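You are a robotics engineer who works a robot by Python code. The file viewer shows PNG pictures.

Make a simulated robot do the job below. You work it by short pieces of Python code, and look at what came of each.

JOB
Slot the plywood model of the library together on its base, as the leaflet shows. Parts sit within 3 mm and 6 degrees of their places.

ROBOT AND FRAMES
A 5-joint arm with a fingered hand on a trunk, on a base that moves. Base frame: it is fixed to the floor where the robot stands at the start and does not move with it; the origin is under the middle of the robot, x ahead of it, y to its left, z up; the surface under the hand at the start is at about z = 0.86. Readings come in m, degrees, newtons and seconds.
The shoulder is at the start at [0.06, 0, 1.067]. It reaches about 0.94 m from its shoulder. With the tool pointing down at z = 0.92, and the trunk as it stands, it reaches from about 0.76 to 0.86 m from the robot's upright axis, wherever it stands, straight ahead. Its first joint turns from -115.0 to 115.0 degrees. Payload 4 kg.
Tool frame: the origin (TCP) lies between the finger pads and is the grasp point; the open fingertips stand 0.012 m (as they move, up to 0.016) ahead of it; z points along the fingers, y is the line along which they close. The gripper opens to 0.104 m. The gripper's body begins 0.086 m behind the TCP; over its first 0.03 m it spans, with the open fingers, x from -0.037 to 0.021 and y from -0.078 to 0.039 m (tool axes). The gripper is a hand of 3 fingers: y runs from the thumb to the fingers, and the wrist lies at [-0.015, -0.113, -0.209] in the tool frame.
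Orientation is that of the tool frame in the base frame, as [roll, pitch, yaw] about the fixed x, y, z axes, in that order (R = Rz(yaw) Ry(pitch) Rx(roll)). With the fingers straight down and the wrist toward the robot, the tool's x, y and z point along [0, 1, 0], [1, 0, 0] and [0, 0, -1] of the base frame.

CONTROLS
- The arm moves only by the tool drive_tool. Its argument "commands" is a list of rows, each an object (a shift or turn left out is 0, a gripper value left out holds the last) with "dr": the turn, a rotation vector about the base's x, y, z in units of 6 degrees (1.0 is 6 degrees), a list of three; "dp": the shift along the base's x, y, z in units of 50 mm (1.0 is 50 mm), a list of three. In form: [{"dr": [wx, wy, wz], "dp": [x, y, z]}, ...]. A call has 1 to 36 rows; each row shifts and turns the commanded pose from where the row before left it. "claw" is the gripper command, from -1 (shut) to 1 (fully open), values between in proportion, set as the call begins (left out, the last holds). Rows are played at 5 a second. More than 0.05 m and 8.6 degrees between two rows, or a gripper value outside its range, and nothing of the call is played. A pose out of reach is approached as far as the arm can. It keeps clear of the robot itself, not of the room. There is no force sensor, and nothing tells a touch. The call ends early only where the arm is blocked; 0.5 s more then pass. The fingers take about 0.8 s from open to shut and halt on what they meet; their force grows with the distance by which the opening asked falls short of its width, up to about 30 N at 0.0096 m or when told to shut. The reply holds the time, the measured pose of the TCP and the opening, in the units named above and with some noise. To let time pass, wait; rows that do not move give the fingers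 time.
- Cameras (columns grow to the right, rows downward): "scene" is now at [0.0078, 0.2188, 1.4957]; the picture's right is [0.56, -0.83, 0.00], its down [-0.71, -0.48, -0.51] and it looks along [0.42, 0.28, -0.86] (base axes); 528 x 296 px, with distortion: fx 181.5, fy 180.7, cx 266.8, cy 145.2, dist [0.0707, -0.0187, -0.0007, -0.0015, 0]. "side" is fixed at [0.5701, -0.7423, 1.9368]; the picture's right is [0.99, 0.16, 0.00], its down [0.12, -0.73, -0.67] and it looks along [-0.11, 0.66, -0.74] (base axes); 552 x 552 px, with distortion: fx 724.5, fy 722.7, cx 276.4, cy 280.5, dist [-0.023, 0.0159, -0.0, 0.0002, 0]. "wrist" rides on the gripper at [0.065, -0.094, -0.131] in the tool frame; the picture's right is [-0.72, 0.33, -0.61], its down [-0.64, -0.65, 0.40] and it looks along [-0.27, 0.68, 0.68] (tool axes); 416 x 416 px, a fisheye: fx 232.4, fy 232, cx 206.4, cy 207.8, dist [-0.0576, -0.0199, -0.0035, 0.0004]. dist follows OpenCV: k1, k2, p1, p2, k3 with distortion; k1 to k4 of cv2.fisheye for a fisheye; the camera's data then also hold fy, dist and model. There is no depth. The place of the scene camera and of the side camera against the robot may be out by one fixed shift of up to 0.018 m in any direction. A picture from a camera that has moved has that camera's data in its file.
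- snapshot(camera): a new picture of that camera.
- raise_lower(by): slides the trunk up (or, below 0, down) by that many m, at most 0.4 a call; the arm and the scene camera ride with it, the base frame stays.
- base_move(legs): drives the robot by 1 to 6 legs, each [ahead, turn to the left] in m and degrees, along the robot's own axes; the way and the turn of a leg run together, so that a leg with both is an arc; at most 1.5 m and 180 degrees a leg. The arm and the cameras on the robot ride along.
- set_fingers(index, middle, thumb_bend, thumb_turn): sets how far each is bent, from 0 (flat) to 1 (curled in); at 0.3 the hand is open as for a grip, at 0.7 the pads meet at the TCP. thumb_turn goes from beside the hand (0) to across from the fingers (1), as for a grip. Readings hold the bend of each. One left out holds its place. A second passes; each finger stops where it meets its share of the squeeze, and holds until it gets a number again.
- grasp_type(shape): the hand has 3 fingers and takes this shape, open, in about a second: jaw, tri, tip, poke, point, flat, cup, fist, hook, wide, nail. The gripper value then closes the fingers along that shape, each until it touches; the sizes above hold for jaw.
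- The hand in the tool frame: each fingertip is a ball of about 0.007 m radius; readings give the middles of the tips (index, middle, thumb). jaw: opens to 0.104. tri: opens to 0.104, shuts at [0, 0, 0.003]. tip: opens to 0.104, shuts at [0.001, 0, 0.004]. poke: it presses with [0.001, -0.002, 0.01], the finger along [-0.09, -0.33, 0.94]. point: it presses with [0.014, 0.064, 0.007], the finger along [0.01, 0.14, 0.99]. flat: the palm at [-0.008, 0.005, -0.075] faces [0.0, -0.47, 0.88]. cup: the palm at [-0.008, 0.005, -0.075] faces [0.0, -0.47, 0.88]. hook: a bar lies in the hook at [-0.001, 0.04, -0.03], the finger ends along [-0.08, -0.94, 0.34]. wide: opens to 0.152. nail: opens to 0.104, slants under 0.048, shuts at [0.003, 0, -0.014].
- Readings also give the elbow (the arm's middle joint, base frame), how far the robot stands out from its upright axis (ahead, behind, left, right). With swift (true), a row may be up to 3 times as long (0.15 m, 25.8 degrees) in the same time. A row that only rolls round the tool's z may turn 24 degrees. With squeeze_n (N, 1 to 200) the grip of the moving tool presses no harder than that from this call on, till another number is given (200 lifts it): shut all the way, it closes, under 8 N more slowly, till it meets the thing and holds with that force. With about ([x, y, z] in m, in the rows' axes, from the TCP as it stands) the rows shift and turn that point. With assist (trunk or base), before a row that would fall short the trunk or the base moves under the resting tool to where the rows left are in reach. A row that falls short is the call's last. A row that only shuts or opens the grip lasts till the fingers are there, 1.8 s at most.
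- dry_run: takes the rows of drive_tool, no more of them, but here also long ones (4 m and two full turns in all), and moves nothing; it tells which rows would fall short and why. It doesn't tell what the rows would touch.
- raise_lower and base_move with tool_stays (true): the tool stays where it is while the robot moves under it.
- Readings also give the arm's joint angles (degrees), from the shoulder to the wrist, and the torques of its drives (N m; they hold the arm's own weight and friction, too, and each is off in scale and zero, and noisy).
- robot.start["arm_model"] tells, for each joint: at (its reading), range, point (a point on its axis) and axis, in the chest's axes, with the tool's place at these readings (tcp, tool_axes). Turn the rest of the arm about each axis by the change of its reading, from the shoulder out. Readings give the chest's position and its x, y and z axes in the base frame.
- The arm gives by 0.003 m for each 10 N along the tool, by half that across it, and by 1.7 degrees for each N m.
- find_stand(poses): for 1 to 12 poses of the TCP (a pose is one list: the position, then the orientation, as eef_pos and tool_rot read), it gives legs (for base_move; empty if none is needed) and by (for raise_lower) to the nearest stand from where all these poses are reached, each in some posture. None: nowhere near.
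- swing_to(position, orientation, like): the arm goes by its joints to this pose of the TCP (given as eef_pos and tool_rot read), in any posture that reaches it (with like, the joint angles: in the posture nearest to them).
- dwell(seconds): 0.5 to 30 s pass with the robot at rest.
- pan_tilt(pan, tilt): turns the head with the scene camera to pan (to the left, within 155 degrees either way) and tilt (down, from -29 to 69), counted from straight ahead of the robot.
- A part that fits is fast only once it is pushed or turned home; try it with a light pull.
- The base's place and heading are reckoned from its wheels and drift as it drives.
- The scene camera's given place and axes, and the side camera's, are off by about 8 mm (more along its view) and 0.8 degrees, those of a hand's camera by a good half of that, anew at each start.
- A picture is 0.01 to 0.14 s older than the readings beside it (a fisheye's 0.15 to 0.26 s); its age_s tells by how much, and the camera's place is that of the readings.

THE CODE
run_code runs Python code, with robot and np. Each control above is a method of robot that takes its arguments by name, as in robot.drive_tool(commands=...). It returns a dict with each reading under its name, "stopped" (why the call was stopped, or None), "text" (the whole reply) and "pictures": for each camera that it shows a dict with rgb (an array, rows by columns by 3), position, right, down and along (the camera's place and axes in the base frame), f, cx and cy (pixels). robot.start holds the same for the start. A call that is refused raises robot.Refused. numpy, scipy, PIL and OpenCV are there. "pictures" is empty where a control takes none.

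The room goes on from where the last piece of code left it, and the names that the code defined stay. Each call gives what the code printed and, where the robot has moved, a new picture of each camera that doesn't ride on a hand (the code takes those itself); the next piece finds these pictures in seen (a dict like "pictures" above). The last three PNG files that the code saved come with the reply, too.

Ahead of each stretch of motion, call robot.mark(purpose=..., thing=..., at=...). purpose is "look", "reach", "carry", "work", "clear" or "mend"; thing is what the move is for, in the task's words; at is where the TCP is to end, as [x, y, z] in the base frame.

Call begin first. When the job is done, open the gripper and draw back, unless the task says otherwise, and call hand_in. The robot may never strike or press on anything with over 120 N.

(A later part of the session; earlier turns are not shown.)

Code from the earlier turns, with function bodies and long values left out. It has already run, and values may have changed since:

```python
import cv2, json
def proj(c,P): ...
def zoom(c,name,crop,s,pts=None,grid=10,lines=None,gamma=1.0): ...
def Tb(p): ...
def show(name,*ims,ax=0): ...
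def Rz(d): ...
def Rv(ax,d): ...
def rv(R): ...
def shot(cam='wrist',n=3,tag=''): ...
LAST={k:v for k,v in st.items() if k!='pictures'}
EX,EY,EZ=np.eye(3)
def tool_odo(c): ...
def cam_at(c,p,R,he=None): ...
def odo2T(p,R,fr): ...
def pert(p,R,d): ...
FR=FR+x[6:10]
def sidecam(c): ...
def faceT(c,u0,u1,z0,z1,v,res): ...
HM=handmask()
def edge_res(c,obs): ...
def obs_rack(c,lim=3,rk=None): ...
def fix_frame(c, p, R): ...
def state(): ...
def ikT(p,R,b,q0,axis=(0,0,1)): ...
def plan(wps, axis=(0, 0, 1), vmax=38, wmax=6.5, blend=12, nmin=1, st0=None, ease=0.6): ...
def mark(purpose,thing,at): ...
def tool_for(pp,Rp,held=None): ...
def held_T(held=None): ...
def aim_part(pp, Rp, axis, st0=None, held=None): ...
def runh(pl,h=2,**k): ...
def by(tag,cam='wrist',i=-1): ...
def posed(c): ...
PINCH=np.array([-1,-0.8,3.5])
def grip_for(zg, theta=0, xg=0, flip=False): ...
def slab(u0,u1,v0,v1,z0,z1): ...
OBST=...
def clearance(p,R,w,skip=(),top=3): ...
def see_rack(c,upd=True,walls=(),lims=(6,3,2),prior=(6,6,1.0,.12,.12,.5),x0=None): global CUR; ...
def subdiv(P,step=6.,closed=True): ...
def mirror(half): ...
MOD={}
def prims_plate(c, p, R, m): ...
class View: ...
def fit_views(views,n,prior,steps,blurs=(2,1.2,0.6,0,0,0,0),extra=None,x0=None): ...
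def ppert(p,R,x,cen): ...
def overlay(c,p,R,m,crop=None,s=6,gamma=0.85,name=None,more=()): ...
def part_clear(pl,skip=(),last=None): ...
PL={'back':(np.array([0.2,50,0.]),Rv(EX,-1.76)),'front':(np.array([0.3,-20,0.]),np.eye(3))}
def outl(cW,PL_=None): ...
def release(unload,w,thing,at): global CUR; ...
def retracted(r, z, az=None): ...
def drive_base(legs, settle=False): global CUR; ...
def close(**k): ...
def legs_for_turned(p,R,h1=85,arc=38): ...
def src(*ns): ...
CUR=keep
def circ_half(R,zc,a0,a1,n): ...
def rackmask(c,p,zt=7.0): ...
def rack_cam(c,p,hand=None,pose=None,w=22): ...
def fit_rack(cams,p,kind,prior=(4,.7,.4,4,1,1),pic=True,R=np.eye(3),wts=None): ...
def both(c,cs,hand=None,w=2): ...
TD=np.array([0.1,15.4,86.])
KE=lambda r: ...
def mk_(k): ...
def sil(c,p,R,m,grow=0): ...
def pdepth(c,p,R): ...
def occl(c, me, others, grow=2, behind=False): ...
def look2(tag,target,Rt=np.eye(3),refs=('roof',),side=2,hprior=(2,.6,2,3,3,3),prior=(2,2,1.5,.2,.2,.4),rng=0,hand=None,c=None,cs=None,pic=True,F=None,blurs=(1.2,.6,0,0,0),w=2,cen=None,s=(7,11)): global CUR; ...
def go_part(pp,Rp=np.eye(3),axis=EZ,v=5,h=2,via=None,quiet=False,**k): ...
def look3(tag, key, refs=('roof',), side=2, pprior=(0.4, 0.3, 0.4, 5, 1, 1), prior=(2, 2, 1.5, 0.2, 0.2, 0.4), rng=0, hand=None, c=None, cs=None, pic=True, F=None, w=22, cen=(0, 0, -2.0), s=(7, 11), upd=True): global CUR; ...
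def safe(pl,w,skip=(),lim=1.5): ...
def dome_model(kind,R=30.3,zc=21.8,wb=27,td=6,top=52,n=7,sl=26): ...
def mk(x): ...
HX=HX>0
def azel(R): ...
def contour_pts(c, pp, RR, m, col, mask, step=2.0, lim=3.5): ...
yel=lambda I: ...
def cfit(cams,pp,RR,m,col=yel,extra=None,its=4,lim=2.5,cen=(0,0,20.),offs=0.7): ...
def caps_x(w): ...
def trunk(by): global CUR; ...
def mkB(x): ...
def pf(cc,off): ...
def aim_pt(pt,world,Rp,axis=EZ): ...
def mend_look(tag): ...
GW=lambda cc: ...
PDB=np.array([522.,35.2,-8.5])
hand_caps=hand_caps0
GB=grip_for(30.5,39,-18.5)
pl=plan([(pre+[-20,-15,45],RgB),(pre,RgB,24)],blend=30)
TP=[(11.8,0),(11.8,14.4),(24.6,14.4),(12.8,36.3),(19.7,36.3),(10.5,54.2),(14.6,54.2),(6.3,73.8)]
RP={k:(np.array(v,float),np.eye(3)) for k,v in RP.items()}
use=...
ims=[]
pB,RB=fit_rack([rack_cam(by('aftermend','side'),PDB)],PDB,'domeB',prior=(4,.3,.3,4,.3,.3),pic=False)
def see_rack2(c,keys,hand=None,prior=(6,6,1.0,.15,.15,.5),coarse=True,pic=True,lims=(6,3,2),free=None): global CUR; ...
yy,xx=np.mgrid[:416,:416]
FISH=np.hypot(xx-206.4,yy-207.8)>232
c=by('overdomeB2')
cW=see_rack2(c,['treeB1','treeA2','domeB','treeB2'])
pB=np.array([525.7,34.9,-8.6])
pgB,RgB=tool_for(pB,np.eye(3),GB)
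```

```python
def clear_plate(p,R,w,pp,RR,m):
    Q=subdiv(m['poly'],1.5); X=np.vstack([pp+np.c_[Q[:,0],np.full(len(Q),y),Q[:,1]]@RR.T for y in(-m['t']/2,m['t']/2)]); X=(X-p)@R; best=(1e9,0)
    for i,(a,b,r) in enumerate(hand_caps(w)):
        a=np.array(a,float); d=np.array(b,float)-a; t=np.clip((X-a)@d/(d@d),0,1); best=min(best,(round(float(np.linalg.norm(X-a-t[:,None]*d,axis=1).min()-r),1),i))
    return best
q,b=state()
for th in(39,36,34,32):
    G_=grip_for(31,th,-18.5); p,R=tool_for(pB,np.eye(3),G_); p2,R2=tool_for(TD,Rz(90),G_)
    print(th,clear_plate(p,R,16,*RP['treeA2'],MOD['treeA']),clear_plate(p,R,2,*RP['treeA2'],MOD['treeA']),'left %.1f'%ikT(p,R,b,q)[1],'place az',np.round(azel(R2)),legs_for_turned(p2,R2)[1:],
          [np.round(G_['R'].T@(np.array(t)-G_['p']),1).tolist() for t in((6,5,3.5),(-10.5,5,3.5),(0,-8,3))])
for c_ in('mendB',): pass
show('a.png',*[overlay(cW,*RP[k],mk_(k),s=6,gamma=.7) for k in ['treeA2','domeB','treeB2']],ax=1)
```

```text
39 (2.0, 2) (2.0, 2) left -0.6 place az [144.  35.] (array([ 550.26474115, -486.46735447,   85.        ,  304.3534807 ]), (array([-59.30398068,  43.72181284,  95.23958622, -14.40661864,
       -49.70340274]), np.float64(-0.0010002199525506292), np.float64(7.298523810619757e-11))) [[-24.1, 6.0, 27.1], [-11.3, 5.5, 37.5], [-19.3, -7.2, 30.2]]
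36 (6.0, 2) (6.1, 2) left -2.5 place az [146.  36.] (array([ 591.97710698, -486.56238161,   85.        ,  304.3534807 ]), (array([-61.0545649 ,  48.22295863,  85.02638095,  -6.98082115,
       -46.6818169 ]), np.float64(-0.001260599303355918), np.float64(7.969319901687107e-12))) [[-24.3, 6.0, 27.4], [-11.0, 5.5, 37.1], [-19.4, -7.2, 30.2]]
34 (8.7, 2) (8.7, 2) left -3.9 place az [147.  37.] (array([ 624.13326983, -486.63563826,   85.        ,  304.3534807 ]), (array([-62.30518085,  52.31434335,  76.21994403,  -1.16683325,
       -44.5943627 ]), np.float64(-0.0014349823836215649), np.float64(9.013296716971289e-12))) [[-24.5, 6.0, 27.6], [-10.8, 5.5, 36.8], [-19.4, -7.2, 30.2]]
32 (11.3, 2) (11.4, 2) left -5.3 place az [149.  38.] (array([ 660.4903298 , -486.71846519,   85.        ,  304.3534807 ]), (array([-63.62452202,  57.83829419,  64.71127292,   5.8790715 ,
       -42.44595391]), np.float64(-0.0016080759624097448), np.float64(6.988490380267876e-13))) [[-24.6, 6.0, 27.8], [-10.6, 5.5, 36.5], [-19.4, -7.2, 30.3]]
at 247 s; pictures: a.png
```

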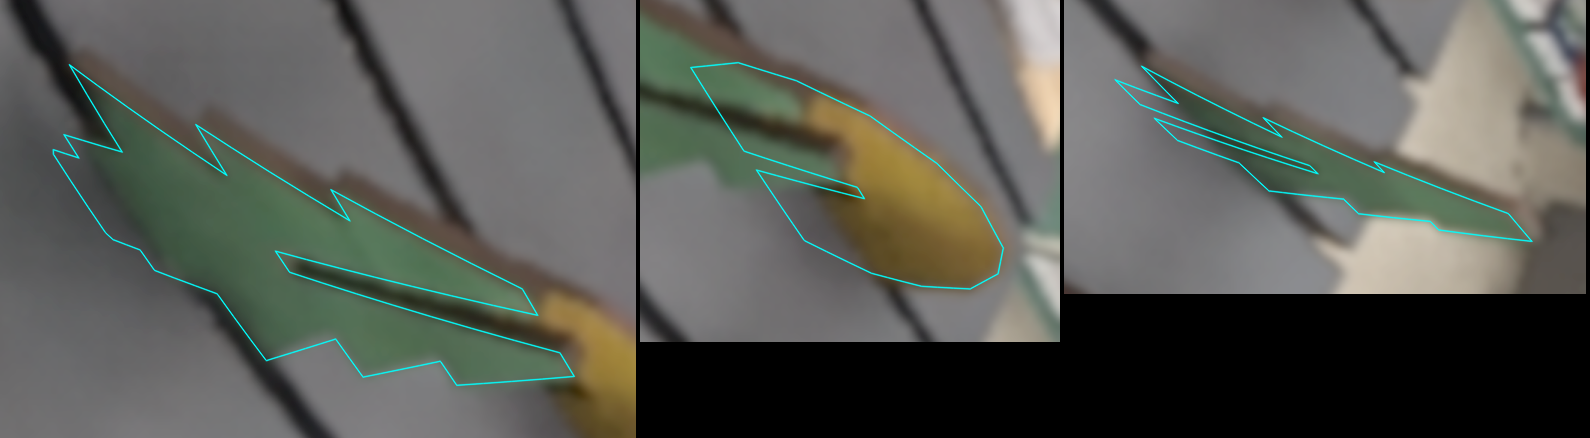

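```python
GB=grip_for(31,38,-18.5); cp=pB+[-18.5,0,31]
Rp=Rv(EX,-2.5); pgB,RgB=tool_for(cp-Rp@[-18.5,0,31],Rp,GB)
pl=plan([(pgB+[0,0,26],RgB,20),(pgB,RgB,12)]); safe(pl,17,skip=('domeB','treeA2'))
g_=min(clear_plate(p,R,17,*RP['treeA2'],MOD['treeA']) for p,R in pl['poses']); print(g_); assert g_[0]>3.5
runh(pl,2)
c=shot('wrist',6,'pregripB'); cs=shot('side',8,'pregripB'); cW=see_rack2(c,['domeB','treeB2','treeA2'],prior=(1,1,1,.15,.15,.2),lims=(3,2),coarse=False,pic=False)
tp=np.array(LAST['fingertips'])*1000; print('tips rel. dome',np.round(CUR[0]+tp@CUR[1].T-pB,1).tolist())
cS=sidecam(cs); T3=CUR[0]+(tp+[0,0,2])@CUR[1].T
show('a.png',zoom(c,None,(100,150,290,330),4.5,grid=0,lines=outl(cW,{k:RP[k] for k in('domeB','treeA2')}),gamma=.75),zoom(cs,None,(345,335,440,425),9,grid=0,pts=proj(cS,T3),lines=outl(cS,{k:RP[k] for k in('domeB','treeA2')}),gamma=.75),ax=1)
```

```text
clear [(4.8, 'rack', 3), (10.8, 'rack', 3)] left -0.03 rows 6
(5.3, 2)
aim [504.2  35.5  24.6] left -0.03 rows 8
t 249.2 eef [505.   34.6  24.5] [176.9, 37.6, 134.6] open 0.0174 q [-53.9, 54.3, 93.2, -20.2, -50.2] tq [-0.11, -26.7, -6.16, -0.78, 0.08] base [-0.0292, -0.1013, -45.5] chestz 1.1756
seen [504.3  36.   24.4] turn [  2.75 -37.59   1.1 ] corr [ 0.    0.45  0.71 -0.24 -0.02  0.14] sd [1.  0.1 0.1] [('g1', 7), ('g2', 44), ('g3', 71), ('F', 56)] []
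tool [503.99  35.79  24.32] corr [-0.32  0.28  0.64] [-0.14 -0.06 -0.02] sd [0.13 0.06 0.1 ] [nan, 0.72, 1.03]
tips rel. dome [[-24.8, 17.3, 26.9], [-11.0, 17.5, 37.4], [-19.0, -16.7, 29.5]]
at 249 s; pictures: scene, side, a.png
```

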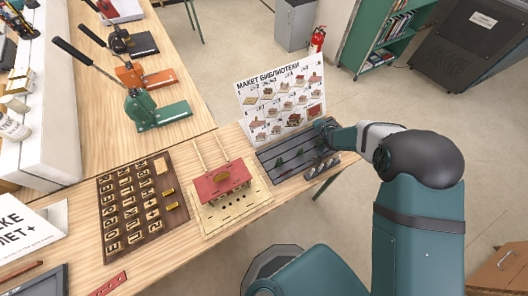

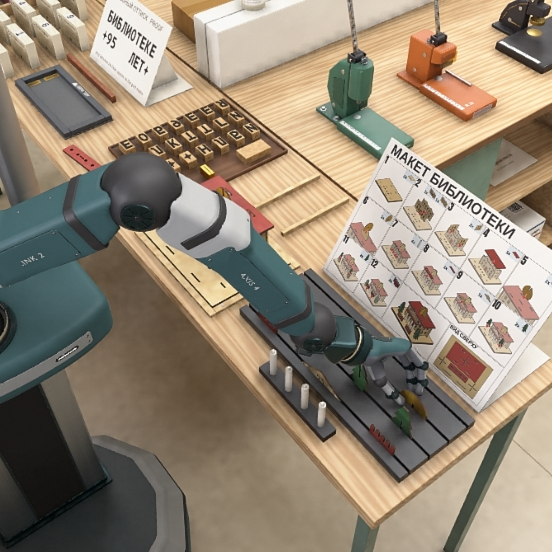

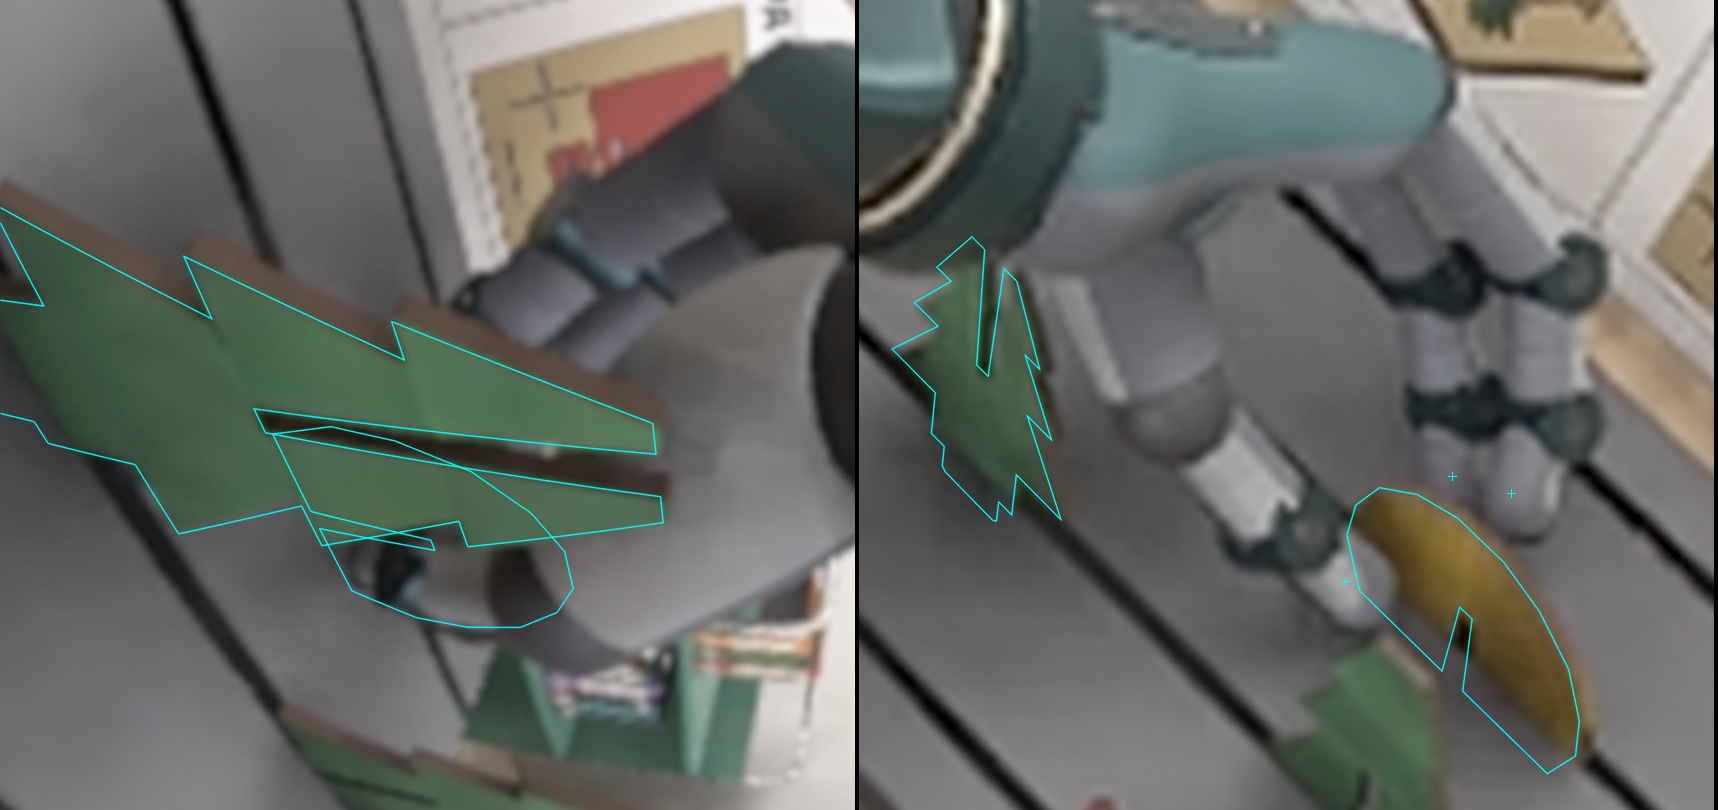

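```python
close()
HELD=dict(kind='domeB',p=CUR[1].T@(pB-CUR[0]),R=CUR[1].T@np.eye(3),box=(-31,31,0,52)); OBST.pop('domeB'); RP.pop('domeB')
mark('carry','dome half with the slot from the bottom',tool_for(TD,Rz(90))[0])
p1,R1=retracted(540,200)
pl=plan([(CUR[0]+[0,0,22],None,12),(CUR[0]+[0,0,95],None,30),(p1,R1)],blend=30); print(part_clear(pl,skip=('rack','table'))); safe(pl,2,skip=('treeA2',)); runh(pl,2); print(LAST['fingertips'])
c=shot('wrist',6,'liftdomeB3'); cs=shot('side',8,'liftdomeB3'); c['pose']=tuple(CUR)
def inhand2(c,cs,hprior=(3,.6,3,4,5,4),off=(2,2,1),hand=None,w=2,blurs=(2,1.2,.6,0,0,0),sw=3):
    cW,cS=both(c,cs,hand,w); pT,RTt=held_T(); cen=HELD['R'].T@(PINCH-HELD['p']); m=MOD[HELD['kind']]; pf=m.get('primf',prims_plate)
    vs=[View(cW,lambda c,x:pf(c,*ppert(pT,RTt,x,cen),m),cW['mask'],1),View(cS,lambda c,x:pf(c,*ppert(pT+x[6:9],RTt,x,cen),m),cS['mask'],sw)]
    x,sd,dx=fit_views(vs,9,np.r_[hprior,off],[.2,.2,.3,.4,.4,.4,.3,.3,.3],blurs=blurs); pp,RR=ppert(pT,RTt,x,cen); HELD.update(p=CUR[1].T@(pp-CUR[0]),R=CUR[1].T@RR)
    print('moved',np.round(x,2),'turn in the room',np.round(rv(RR),1),[round(float(v.rms),2) for v in vs],'tips',[np.round(HELD['R'].T@(np.array(t)*1000-HELD['p']),1).tolist() for t in LAST['fingertips']])
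    show('a.png',overlay(cW,pp,RR,m,s=7),overlay(cS,pp+x[6:9],RR,m,s=11),ax=1)
inhand2(c,cs)
```

```text
grip 0.0 [[0.0055, 0.0045, 0.0049], [-0.0108, 0.0053, 0.0032], [0.0001, -0.0078, 0.003]]
[(42.0, 'treeB2'), (42.8, 'treeB2')]
clear [(8.9, 'rack', 3), (15.7, 'rack', 3)] left 0.00 rows 12
aim [418.2 -81.6 200. ] left 0.00 rows 14
t 253.3 eef [419.8 -81.2 200.3] [176.9, 37.6, 134.6] open 0.0 q [-53.9, 15.1, 126.3, -14.1, -50.2] tq [0.35, -15.29, -7.36, -0.67, 0.1] base [-0.0292, -0.1013, -45.5] chestz 1.1756
[[0.0061, 0.0039, 0.0042], [-0.0096, 0.0056, 0.0034], [0.0, -0.0074, 0.0021]]
moved [-0.96  0.14  1.55 -4.5  -0.17 -1.33  4.39 -1.28 -0.51] turn in the room [-4.5 -0.2 -1.3] [0.94, 1.27] tips [[-23.3, 5.2, 24.9], [-11.4, 6.3, 35.2], [-19.1, -6.4, 28.9]]
at 253 s; pictures: scene, side, a.png
```

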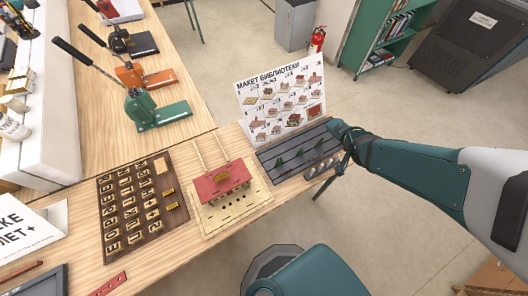

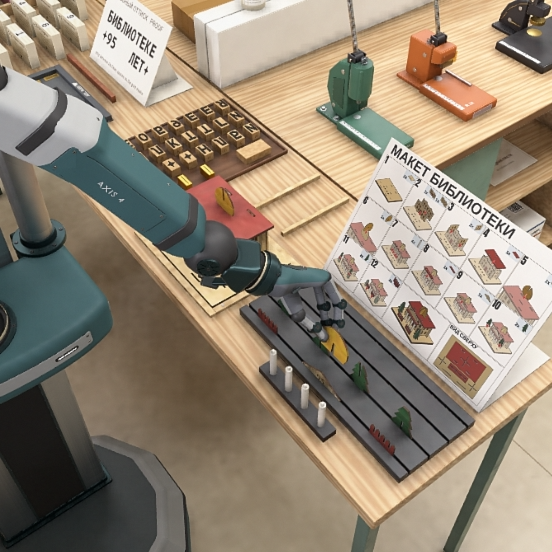

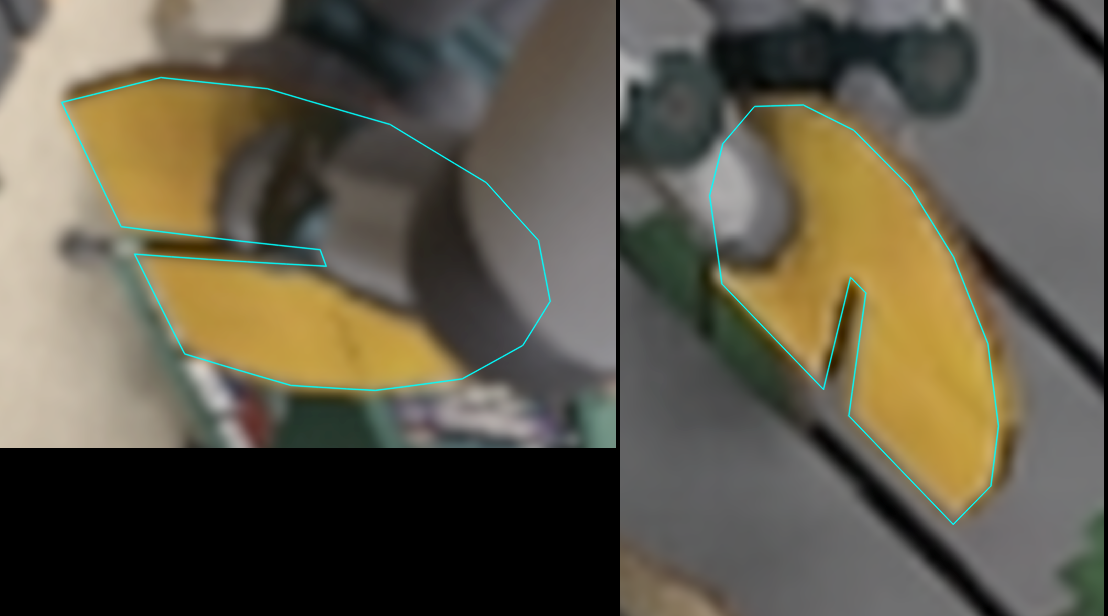

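```python
ptB,RtB=tool_for(TD,Rz(90)); legs,b1,o=legs_for_turned(ptB,RtB); print(legs,b1,o)
mark('carry','dome half with the slot from the bottom',ptB)
drive_base(legs); print(LAST['fingertips'])
p,R,left=aim_part(TD+[0,0,52+14],Rz(90),EZ); print(left)
pl=plan([(CUR[0]*.45+p*.55+[0,0,14],None),(p,R,25)],blend=30); print(part_clear(pl)); safe(pl,2); runh(pl,2)
c=shot('wrist',6,'hoverdomeB2'); cs=shot('side',8,'hoverdomeB2')
c,cW=look2('',TD,Rz(90),refs=('roof','domeA'),side=0,rng=16,prior=(12,12,1.5,.2,.2,1),c=c,hprior=(1,.5,1,3,3,3),pic=0)
zoom(c,'a.png',(60,150,260,350),4.5,grid=0,lines=outl(cW,{'roof':PL['roof'],'domeA':PL['domeA'],'domeB':held_T()}));
```

```text
[[np.float64(0.5643959928601203), 0], [0.038, np.float64(85.07724319021766)]] [ 614.71235455 -485.21823585   85.          306.25673656] (array([-62.08784588,  51.0293469 ,  81.70599124,  -8.94007137,
       -46.93185376]), np.float64(-0.0015300710451476112), np.float64(3.74332154149441e-12))
by legs [223.8 -56.7 200. ] by wheels [247.  -45.4 198.8] heading diff -1.99
[[0.0061, 0.0039, 0.0042], [-0.0096, 0.0056, 0.0034], [0.0015, -0.0074, 0.002]]
0.15507965210756455
[(13.0, 'domeA'), (14.9, 'domeA')]
clear [(34.5, 'domeA', 0), (37.0, 'domeA', 0)] left 0.00 rows 11
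aim [ -0.5  -5.4 183.4] left 0.00 rows 13
t 262.8 eef [ -0.5  -4.6 183.9] [171.3, 37.3, -138.4] open 0.0 q [-63.3, 45.2, 80.0, -1.5, -46.9] tq [-0.27, -27.07, -8.4, -0.82, 0.05] base [0.4055, -0.5104, 37.8] chestz 1.1769
tool [  4.45 -17.22 183.52] corr [  4.4  -12.41  -0.03] [-0.35 -0.07  0.43] marks 6 | in hand moved [ 0.12  0.32 -1.08  0.84 -1.75 -0.96] rms [0.78, 0.76, 1.12]
part off [  4.37 -11.1   65.42] [ 1.32  0.81 -0.41]
at 263 s; pictures: scene, side, a.png
```

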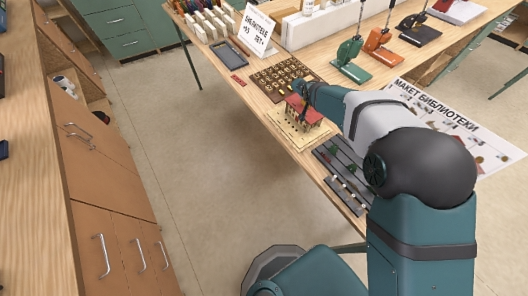

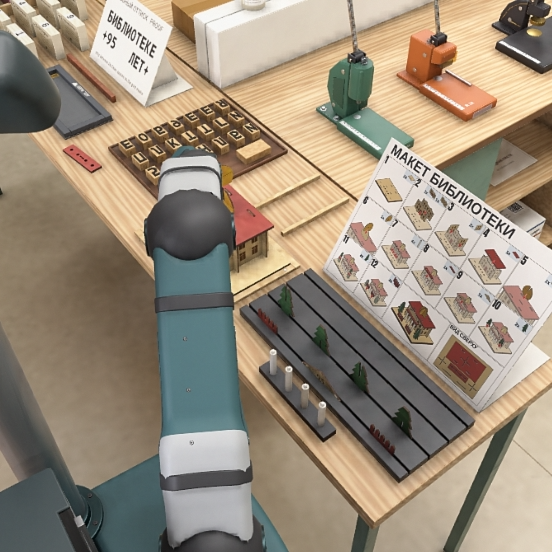

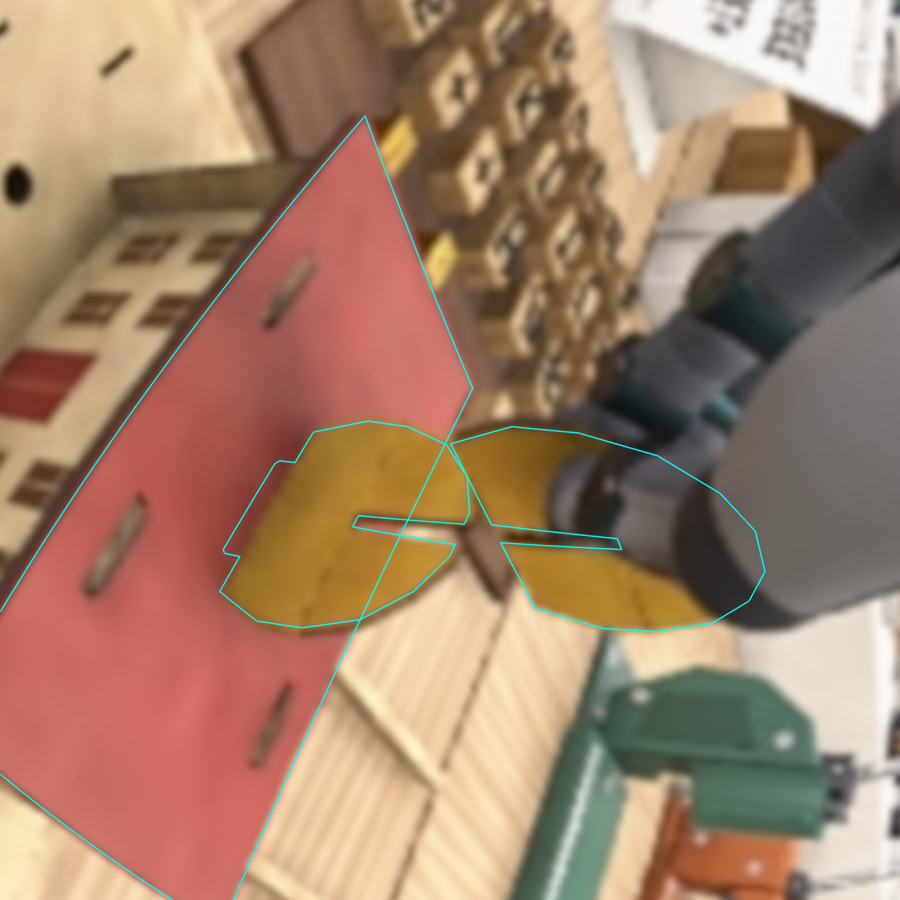

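```python
TB=PL['domeA'][0]*[1,1,0]+[0,0,86]; print(TB,PL['domeA'][0]+PL['domeA'][1]@[0,0,52])
TB=np.array([0.1,15.0,86])
go_part(TB+[0,0,55],Rz(90),v=7,via=TB+[0,0,59])
c,cW=look2('hoverdomeB3',TB,Rz(90),refs=('roof','domeA'),side=0,hprior=(1,.4,1,2,2,2),pic=2,s=(7,))
```

```text
[-0.14866964 14.92208395 86.        ] [  0.29699054  14.7300742  137.95000965]
left over -1.46
aim [ -0.8  -5.8 173.6] left 0.00 rows 5
t 263.9 eef [ -3.8  -7.1 173.2] [172.4, 36.1, -138.9] open 0.0 q [-62.8, 48.1, 75.7, 1.2, -46.0] tq [-0.6, -27.33, -8.69, -0.76, 0.08] base [0.4055, -0.5104, 37.8] chestz 1.1769
tool [ -1.34  -5.69 174.24] corr [1.32 0.53 1.06] [-0.1   0.03  0.11] marks 6 | in hand moved [ 0.36  0.02 -0.77  0.5  -0.24  0.22] rms [0.75, 0.81, 1.1]
part off [-1.03  0.75 55.08] [ 0.56  0.64 -1.19]
at 264 s; pictures: scene, side, a.png
```

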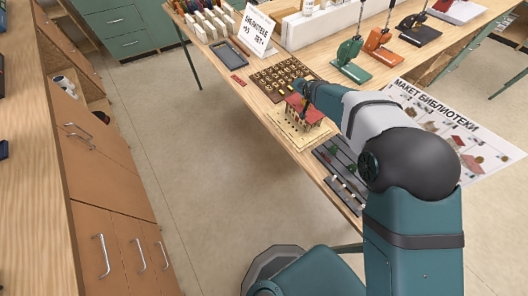

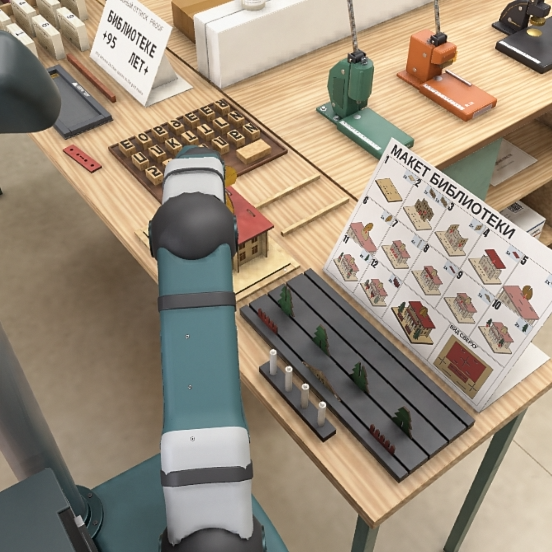

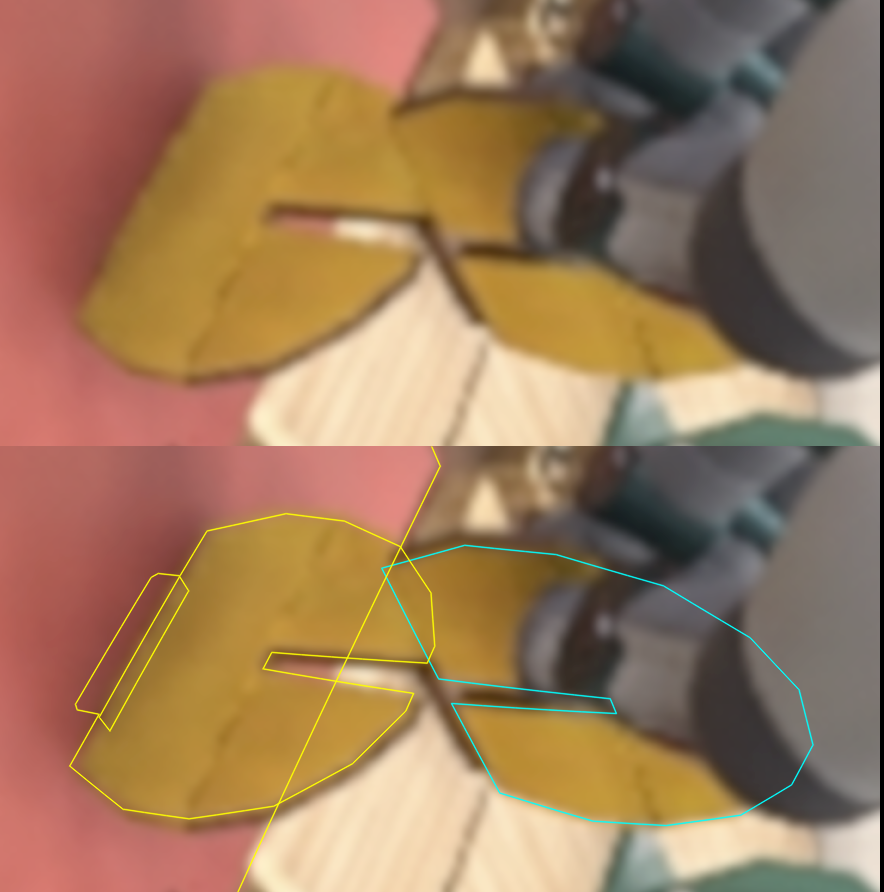

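```python
go_part(TB+[0,0,33],Rz(90),v=5,via=TB+[0,0,53.5])
c,cW=look2('indomeB1',TB,Rz(90),refs=('roof','domeA'),side=0,hprior=(.6,.3,.6,1.5,1.5,1.5),pic=2,s=(7,)); print(LAST['fingertips'])
```

```text
left over -1.29
aim [ -0.7  -6.1 152.4] left 0.00 rows 8
t 265.9 eef [  0.2  -5.6 151.3] [173.2, 35.5, -138.2] open 0.0 q [-62.8, 50.2, 75.2, 0.6, -46.0] tq [-0.29, -28.06, -8.25, -0.73, 0.14] base [0.4055, -0.5104, 37.8] chestz 1.1769
tool [ -1.12  -6.2  151.68] corr [-1.53 -0.05  0.16] [-0.1  -0.03 -0.09] marks 6 | in hand moved [-0.04  0.03  0.21 -0.06  0.96 -0.33] rms [0.69, 0.91, 1.21]
part off [-0.28 -0.66 32.22] [-0.96 -0.2  -1.48]
[[0.0061, 0.0039, 0.0042], [-0.0098, 0.0056, 0.0024], [0.0015, -0.0074, 0.002]]
at 266 s; pictures: scene, side, a.png
```

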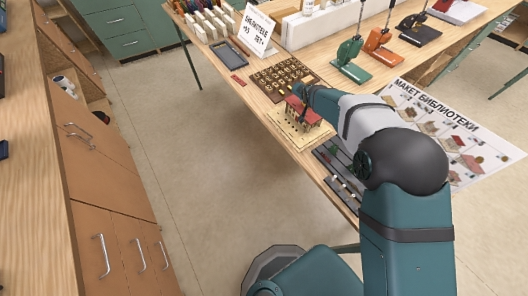

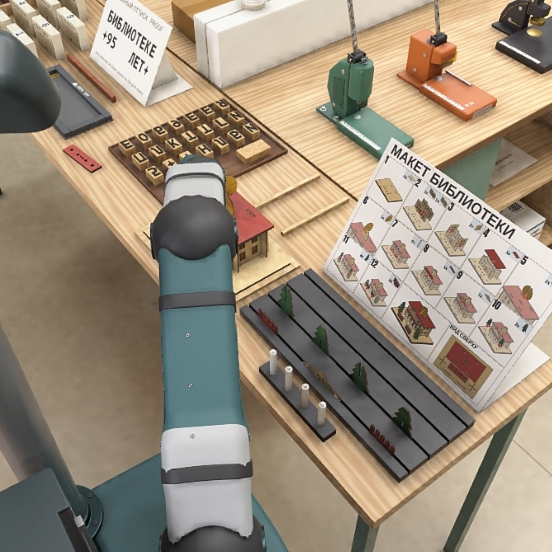

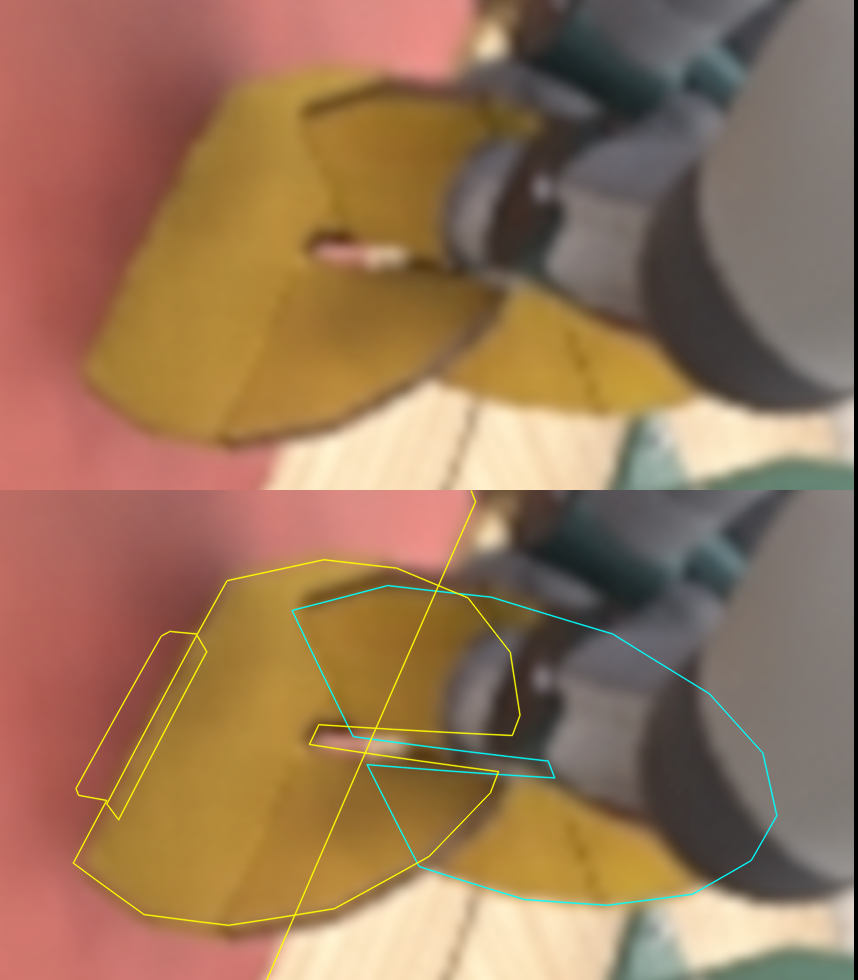

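```python
mark('work','dome half with the slot from the bottom',CUR[0]-[0,0,32])
runh(plan([(CUR[0]+[0.2,0.4,-6],None,5),(CUR[0]+[0.2,0.4,-24],None,5)],ease=0,blend=1),2)
c,cW=look2('indomeB2',TB,Rz(90),refs=('roof','domeA'),side=0,hprior=(.6,.3,.6,1.5,1.5,1.5),pic=2,s=(7,)); print(LAST['fingertips'])
```

```text
aim [ -0.9  -5.8 127.7] left -0.03 rows 7
t 267.4 eef [ -1.   -5.5 128.1] [173.2, 35.5, -138.2] open 0.0 q [-62.8, 52.6, 75.2, -1.7, -46.0] tq [-0.13, -28.97, -8.01, -0.68, 0.12] base [0.4055, -0.5104, 37.8] chestz 1.1769
tool [ -1.25  -5.7  127.8 ] corr [-0.21 -0.47 -0.36] [-0.1   0.07 -0.01] marks 6 | in hand moved [0.06 0.04 0.16 0.23 0.31 0.21] rms [0.62, 0.92, 0.93]
part off [-0.7  -0.24  8.41] [-1.24  0.14 -1.29]
[[0.0061, 0.0039, 0.0042], [-0.0098, 0.0056, 0.0024], [0.0015, -0.0074, 0.002]]
at 267 s; pictures: scene, side, a.png
```

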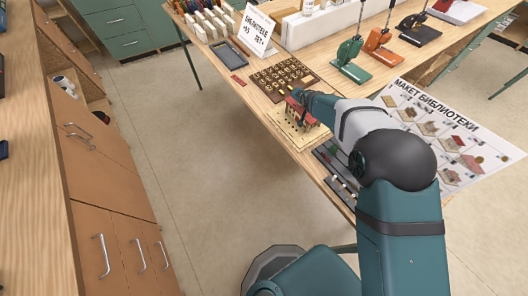

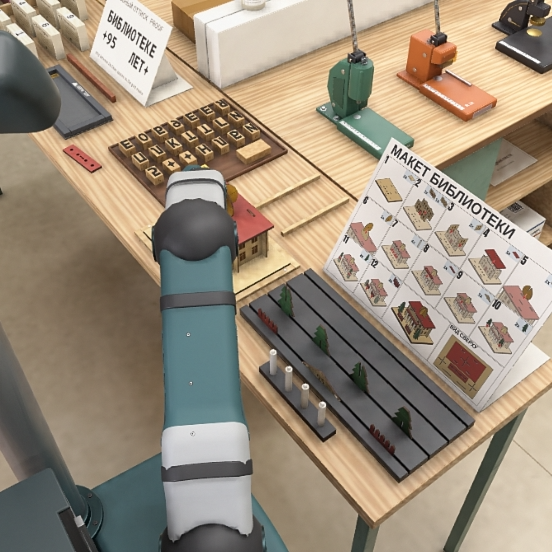

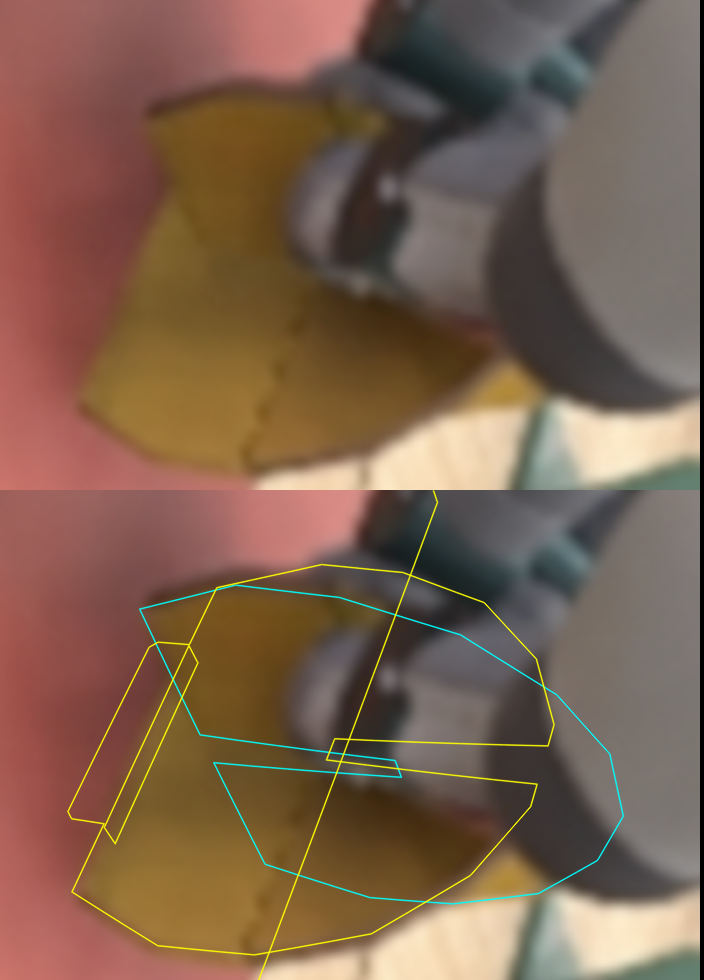

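```python
z0=Tb(LAST['eef_pos'])[2]*1000; zc=CUR[0][2]
runh(plan([(CUR[0]+[0.4,0.1,-11.5],None,4)],ease=0),1); z1=Tb(LAST['eef_pos'])[2]*1000; print('went down',z0-z1)
c,cW=look2('indomeB3',TB,Rz(90),refs=('roof','domeA'),side=0,hprior=(.6,.3,.6,1.5,1.5,1.5),pic=2,s=(7,)); print(LAST['fingertips'])
```

```text
aim [ -0.9  -5.6 116.3] left -0.02 rows 4
t 268.4 eef [ -1.3  -6.8 118. ] [173.2, 35.6, -138.4] open 0.0 q [-62.7, 53.5, 75.3, -2.8, -46.0] tq [-0.4, -25.15, -7.09, -0.44, 0.18] base [0.4055, -0.5104, 37.8] chestz 1.177
went down 10.000000000000014
tool [ -0.87  -5.69 117.89] corr [0.42 0.94 0.35] [-0.07  0.01  0.1 ] marks 7 | in hand moved [-0.07 -0.01  0.17 -0.96 -1.    0.16] rms [0.66, 0.96, 1.03]
part off [ 0.22  0.27 -0.99] [-0.18 -0.88 -1.15]
[[0.0061, 0.0039, 0.0042], [-0.0098, 0.0056, 0.0024], [0.0015, -0.0074, 0.002]]
at 268 s; pictures: scene, side, a.png
```

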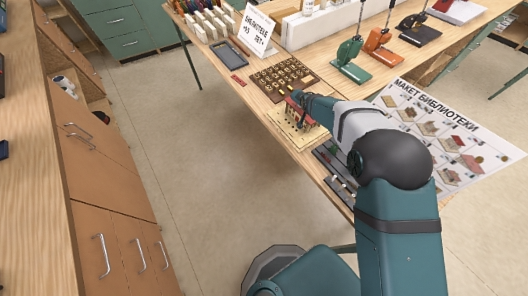

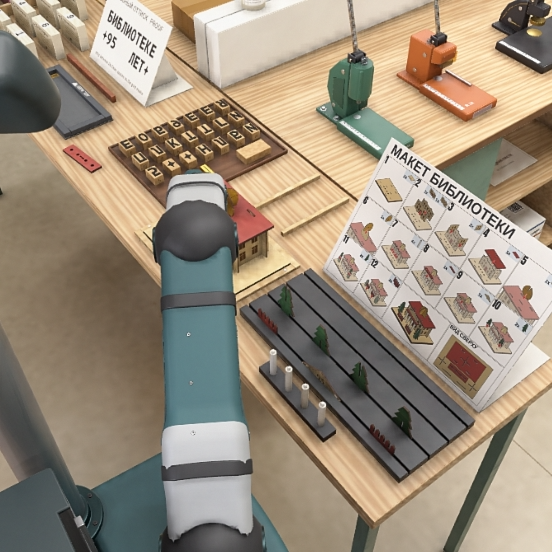

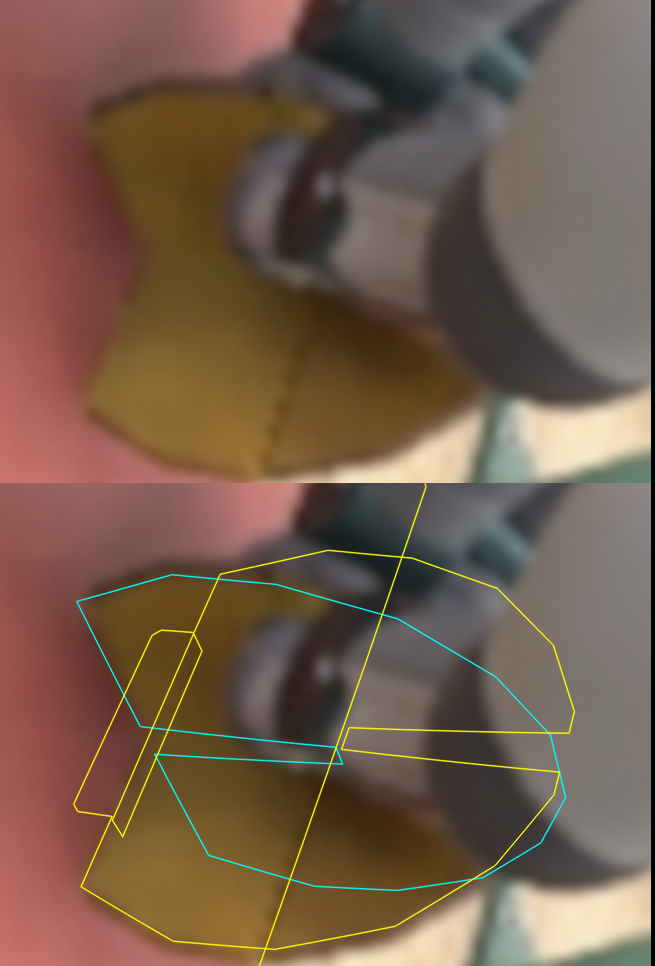

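```python
PL['domeB']=(TB.copy(),Rz(90)); OBST['domeB']=slab(-2,2,-16,46,86,139)
release(1.4,16,'dome half with the slot from the bottom',CUR[0]+[0,-45,62])
pl=plan([(CUR[0]+[0,-9,12],None,10),(CUR[0]+[35,-50,62],None,22)]); safe(pl,16,skip=('domeA','domeB')); print([clearance(p,R,16,top=2) for p,R in pl['poses'][:4]]); runh(pl,2)
c,cW=look3('afterdomeB','domeB',refs=('roof','domeA'),side=0,pprior=(.5,.5,2,2,2,2),w=16,pic=False)
zoom(c,'a.png',(40,130,270,370),4,grid=0,lines=None);
```

```text
clear [(19.9, 'roof', 3), (25.3, 'roof', 3)] left 1.87 rows 7
[[(-1.1, 'domeA', 6), (4.4, 'domeB', 0)], [(1.6, 'domeA', 6), (4.4, 'domeB', 0)], [(4.6, 'domeB', 0), (5.8, 'domeA', 6)], [(1.3, 'domeB', 6), (14.0, 'domeA', 6)]]
aim [ 34.1 -55.7 179.9] left 1.87 rows 9
t 271.8 eef [ 34.8 -54.7 180. ] [173.0, 35.5, -136.8] open 0.0182 q [-64.6, 38.9, 91.2, -4.2, -45.8] tq [-0.66, -24.07, -8.22, -0.67, 0.16] base [0.4055, -0.5104, 37.8] chestz 1.1769
tool [ 35.58 -55.57 180.29] corr [-0.1  -0.82  0.89] marks 8 rms [0.99, 0.77, 0.99]
domeB [ 0.18 15.28 84.3 ] turn [ 1.61 -1.12 -0.09] sd [0.41 0.43 0.73 0.79 1.06 0.9 ]
at 272 s; pictures: scene, side, a.png
```

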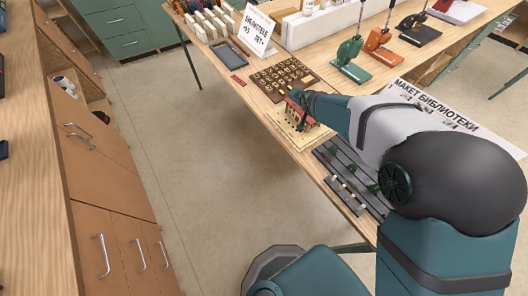

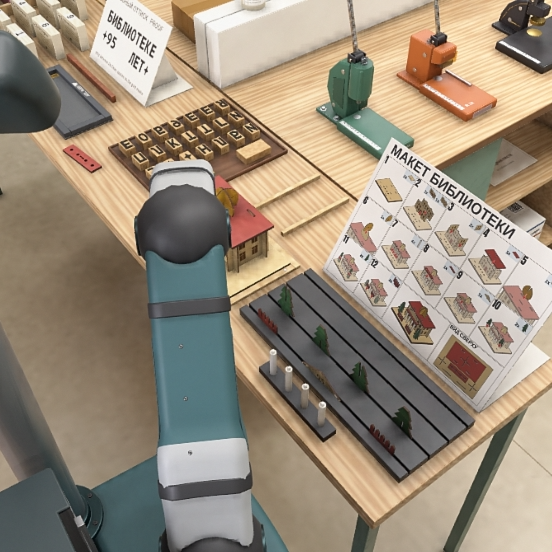

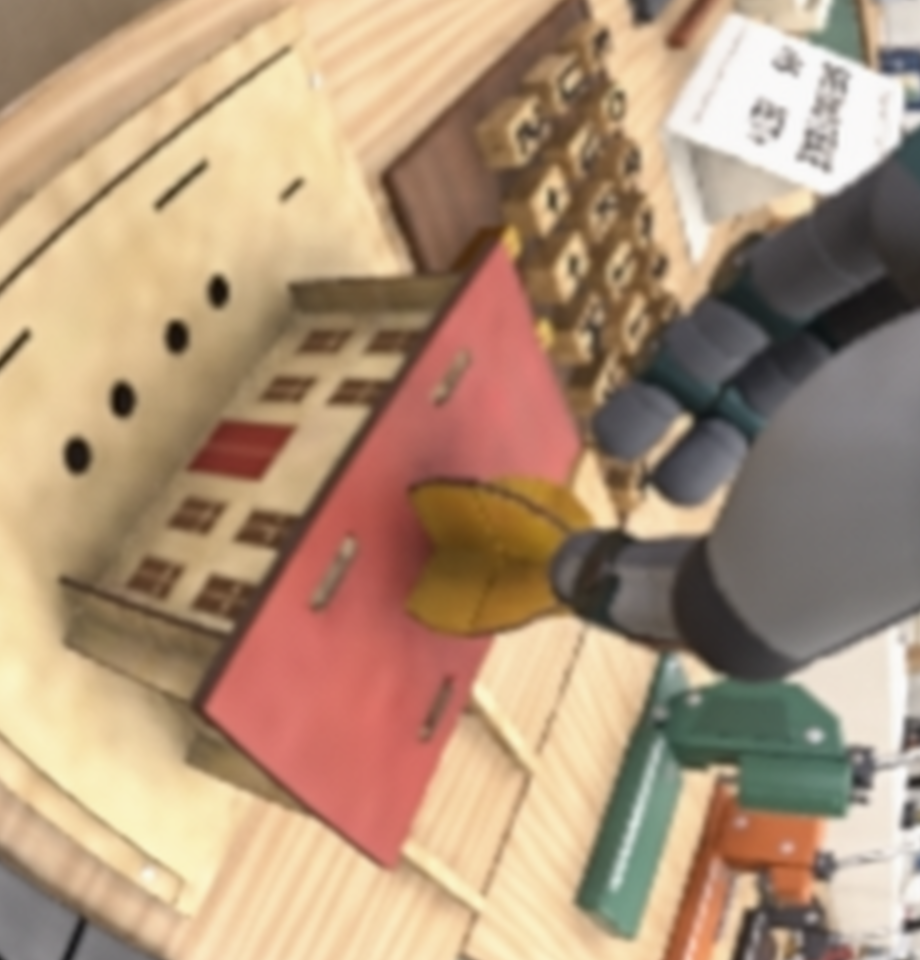

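```python
PL['domeB']=(TB.copy(),Rz(90))
cS=sidecam(by('aftermend','side'))
show('a.png',faceT(cS,305,475,-10,80,-110,0.1))
show('b.png',zoom(by('mendB'),None,(0,240,100,370),7,grid=10),zoom(by('overdomeA'),None,(40,350,200,416),6,grid=10),ax=1)
for t in ('overback','liftback','overfront','liftfront','overside1','overside2','overdomeA','liftdomeA','overdomeB','overdomeB2','mendB','mendB2'):
    c=by(t); 
    if 'pose' in c: print(t,np.round(proj(posed(c),[[u,-110,35] for u in(324,368,411,455)])).tolist())
```

```text
overback [[-25.0, 263.0], [-5.0, 293.0], [22.0, 323.0], [54.0, 350.0]]
liftback [[-22.0, 282.0], [-3.0, 310.0], [22.0, 336.0], [52.0, 361.0]]
overfront [[132.0, 421.0], [167.0, 429.0], [196.0, 432.0], [221.0, 433.0]]
liftfront [[132.0, 359.0], [162.0, 371.0], [188.0, 380.0], [212.0, 385.0]]
overside1 [[104.0, 394.0], [123.0, 399.0], [138.0, 401.0], [151.0, 403.0]]
overside2 [[-1000.0, -1000.0], [-1000.0, -1000.0], [-1000.0, -1000.0], [-1000.0, -1000.0]]
overdomeA [[89.0, 397.0], [138.0, 415.0], [179.0, 424.0], [213.0, 427.0]]
liftdomeA [[87.0, 370.0], [125.0, 388.0], [160.0, 399.0], [191.0, 406.0]]
overdomeB [[-1.0, 353.0], [52.0, 390.0], [92.0, 406.0], [121.0, 412.0]]
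overdomeB2 [[-1000.0, -1000.0], [-1000.0, -1000.0], [-3.0, 341.0], [44.0, 375.0]]
mendB [[-13.0, 86.0], [-24.0, 130.0], [-24.0, 209.0], [21.0, 326.0]]
mendB2 [[3.0, 55.0], [-3.0, 80.0], [-2.0, 133.0], [48.0, 254.0]]
at 272 s; pictures: a.png, b.png
```

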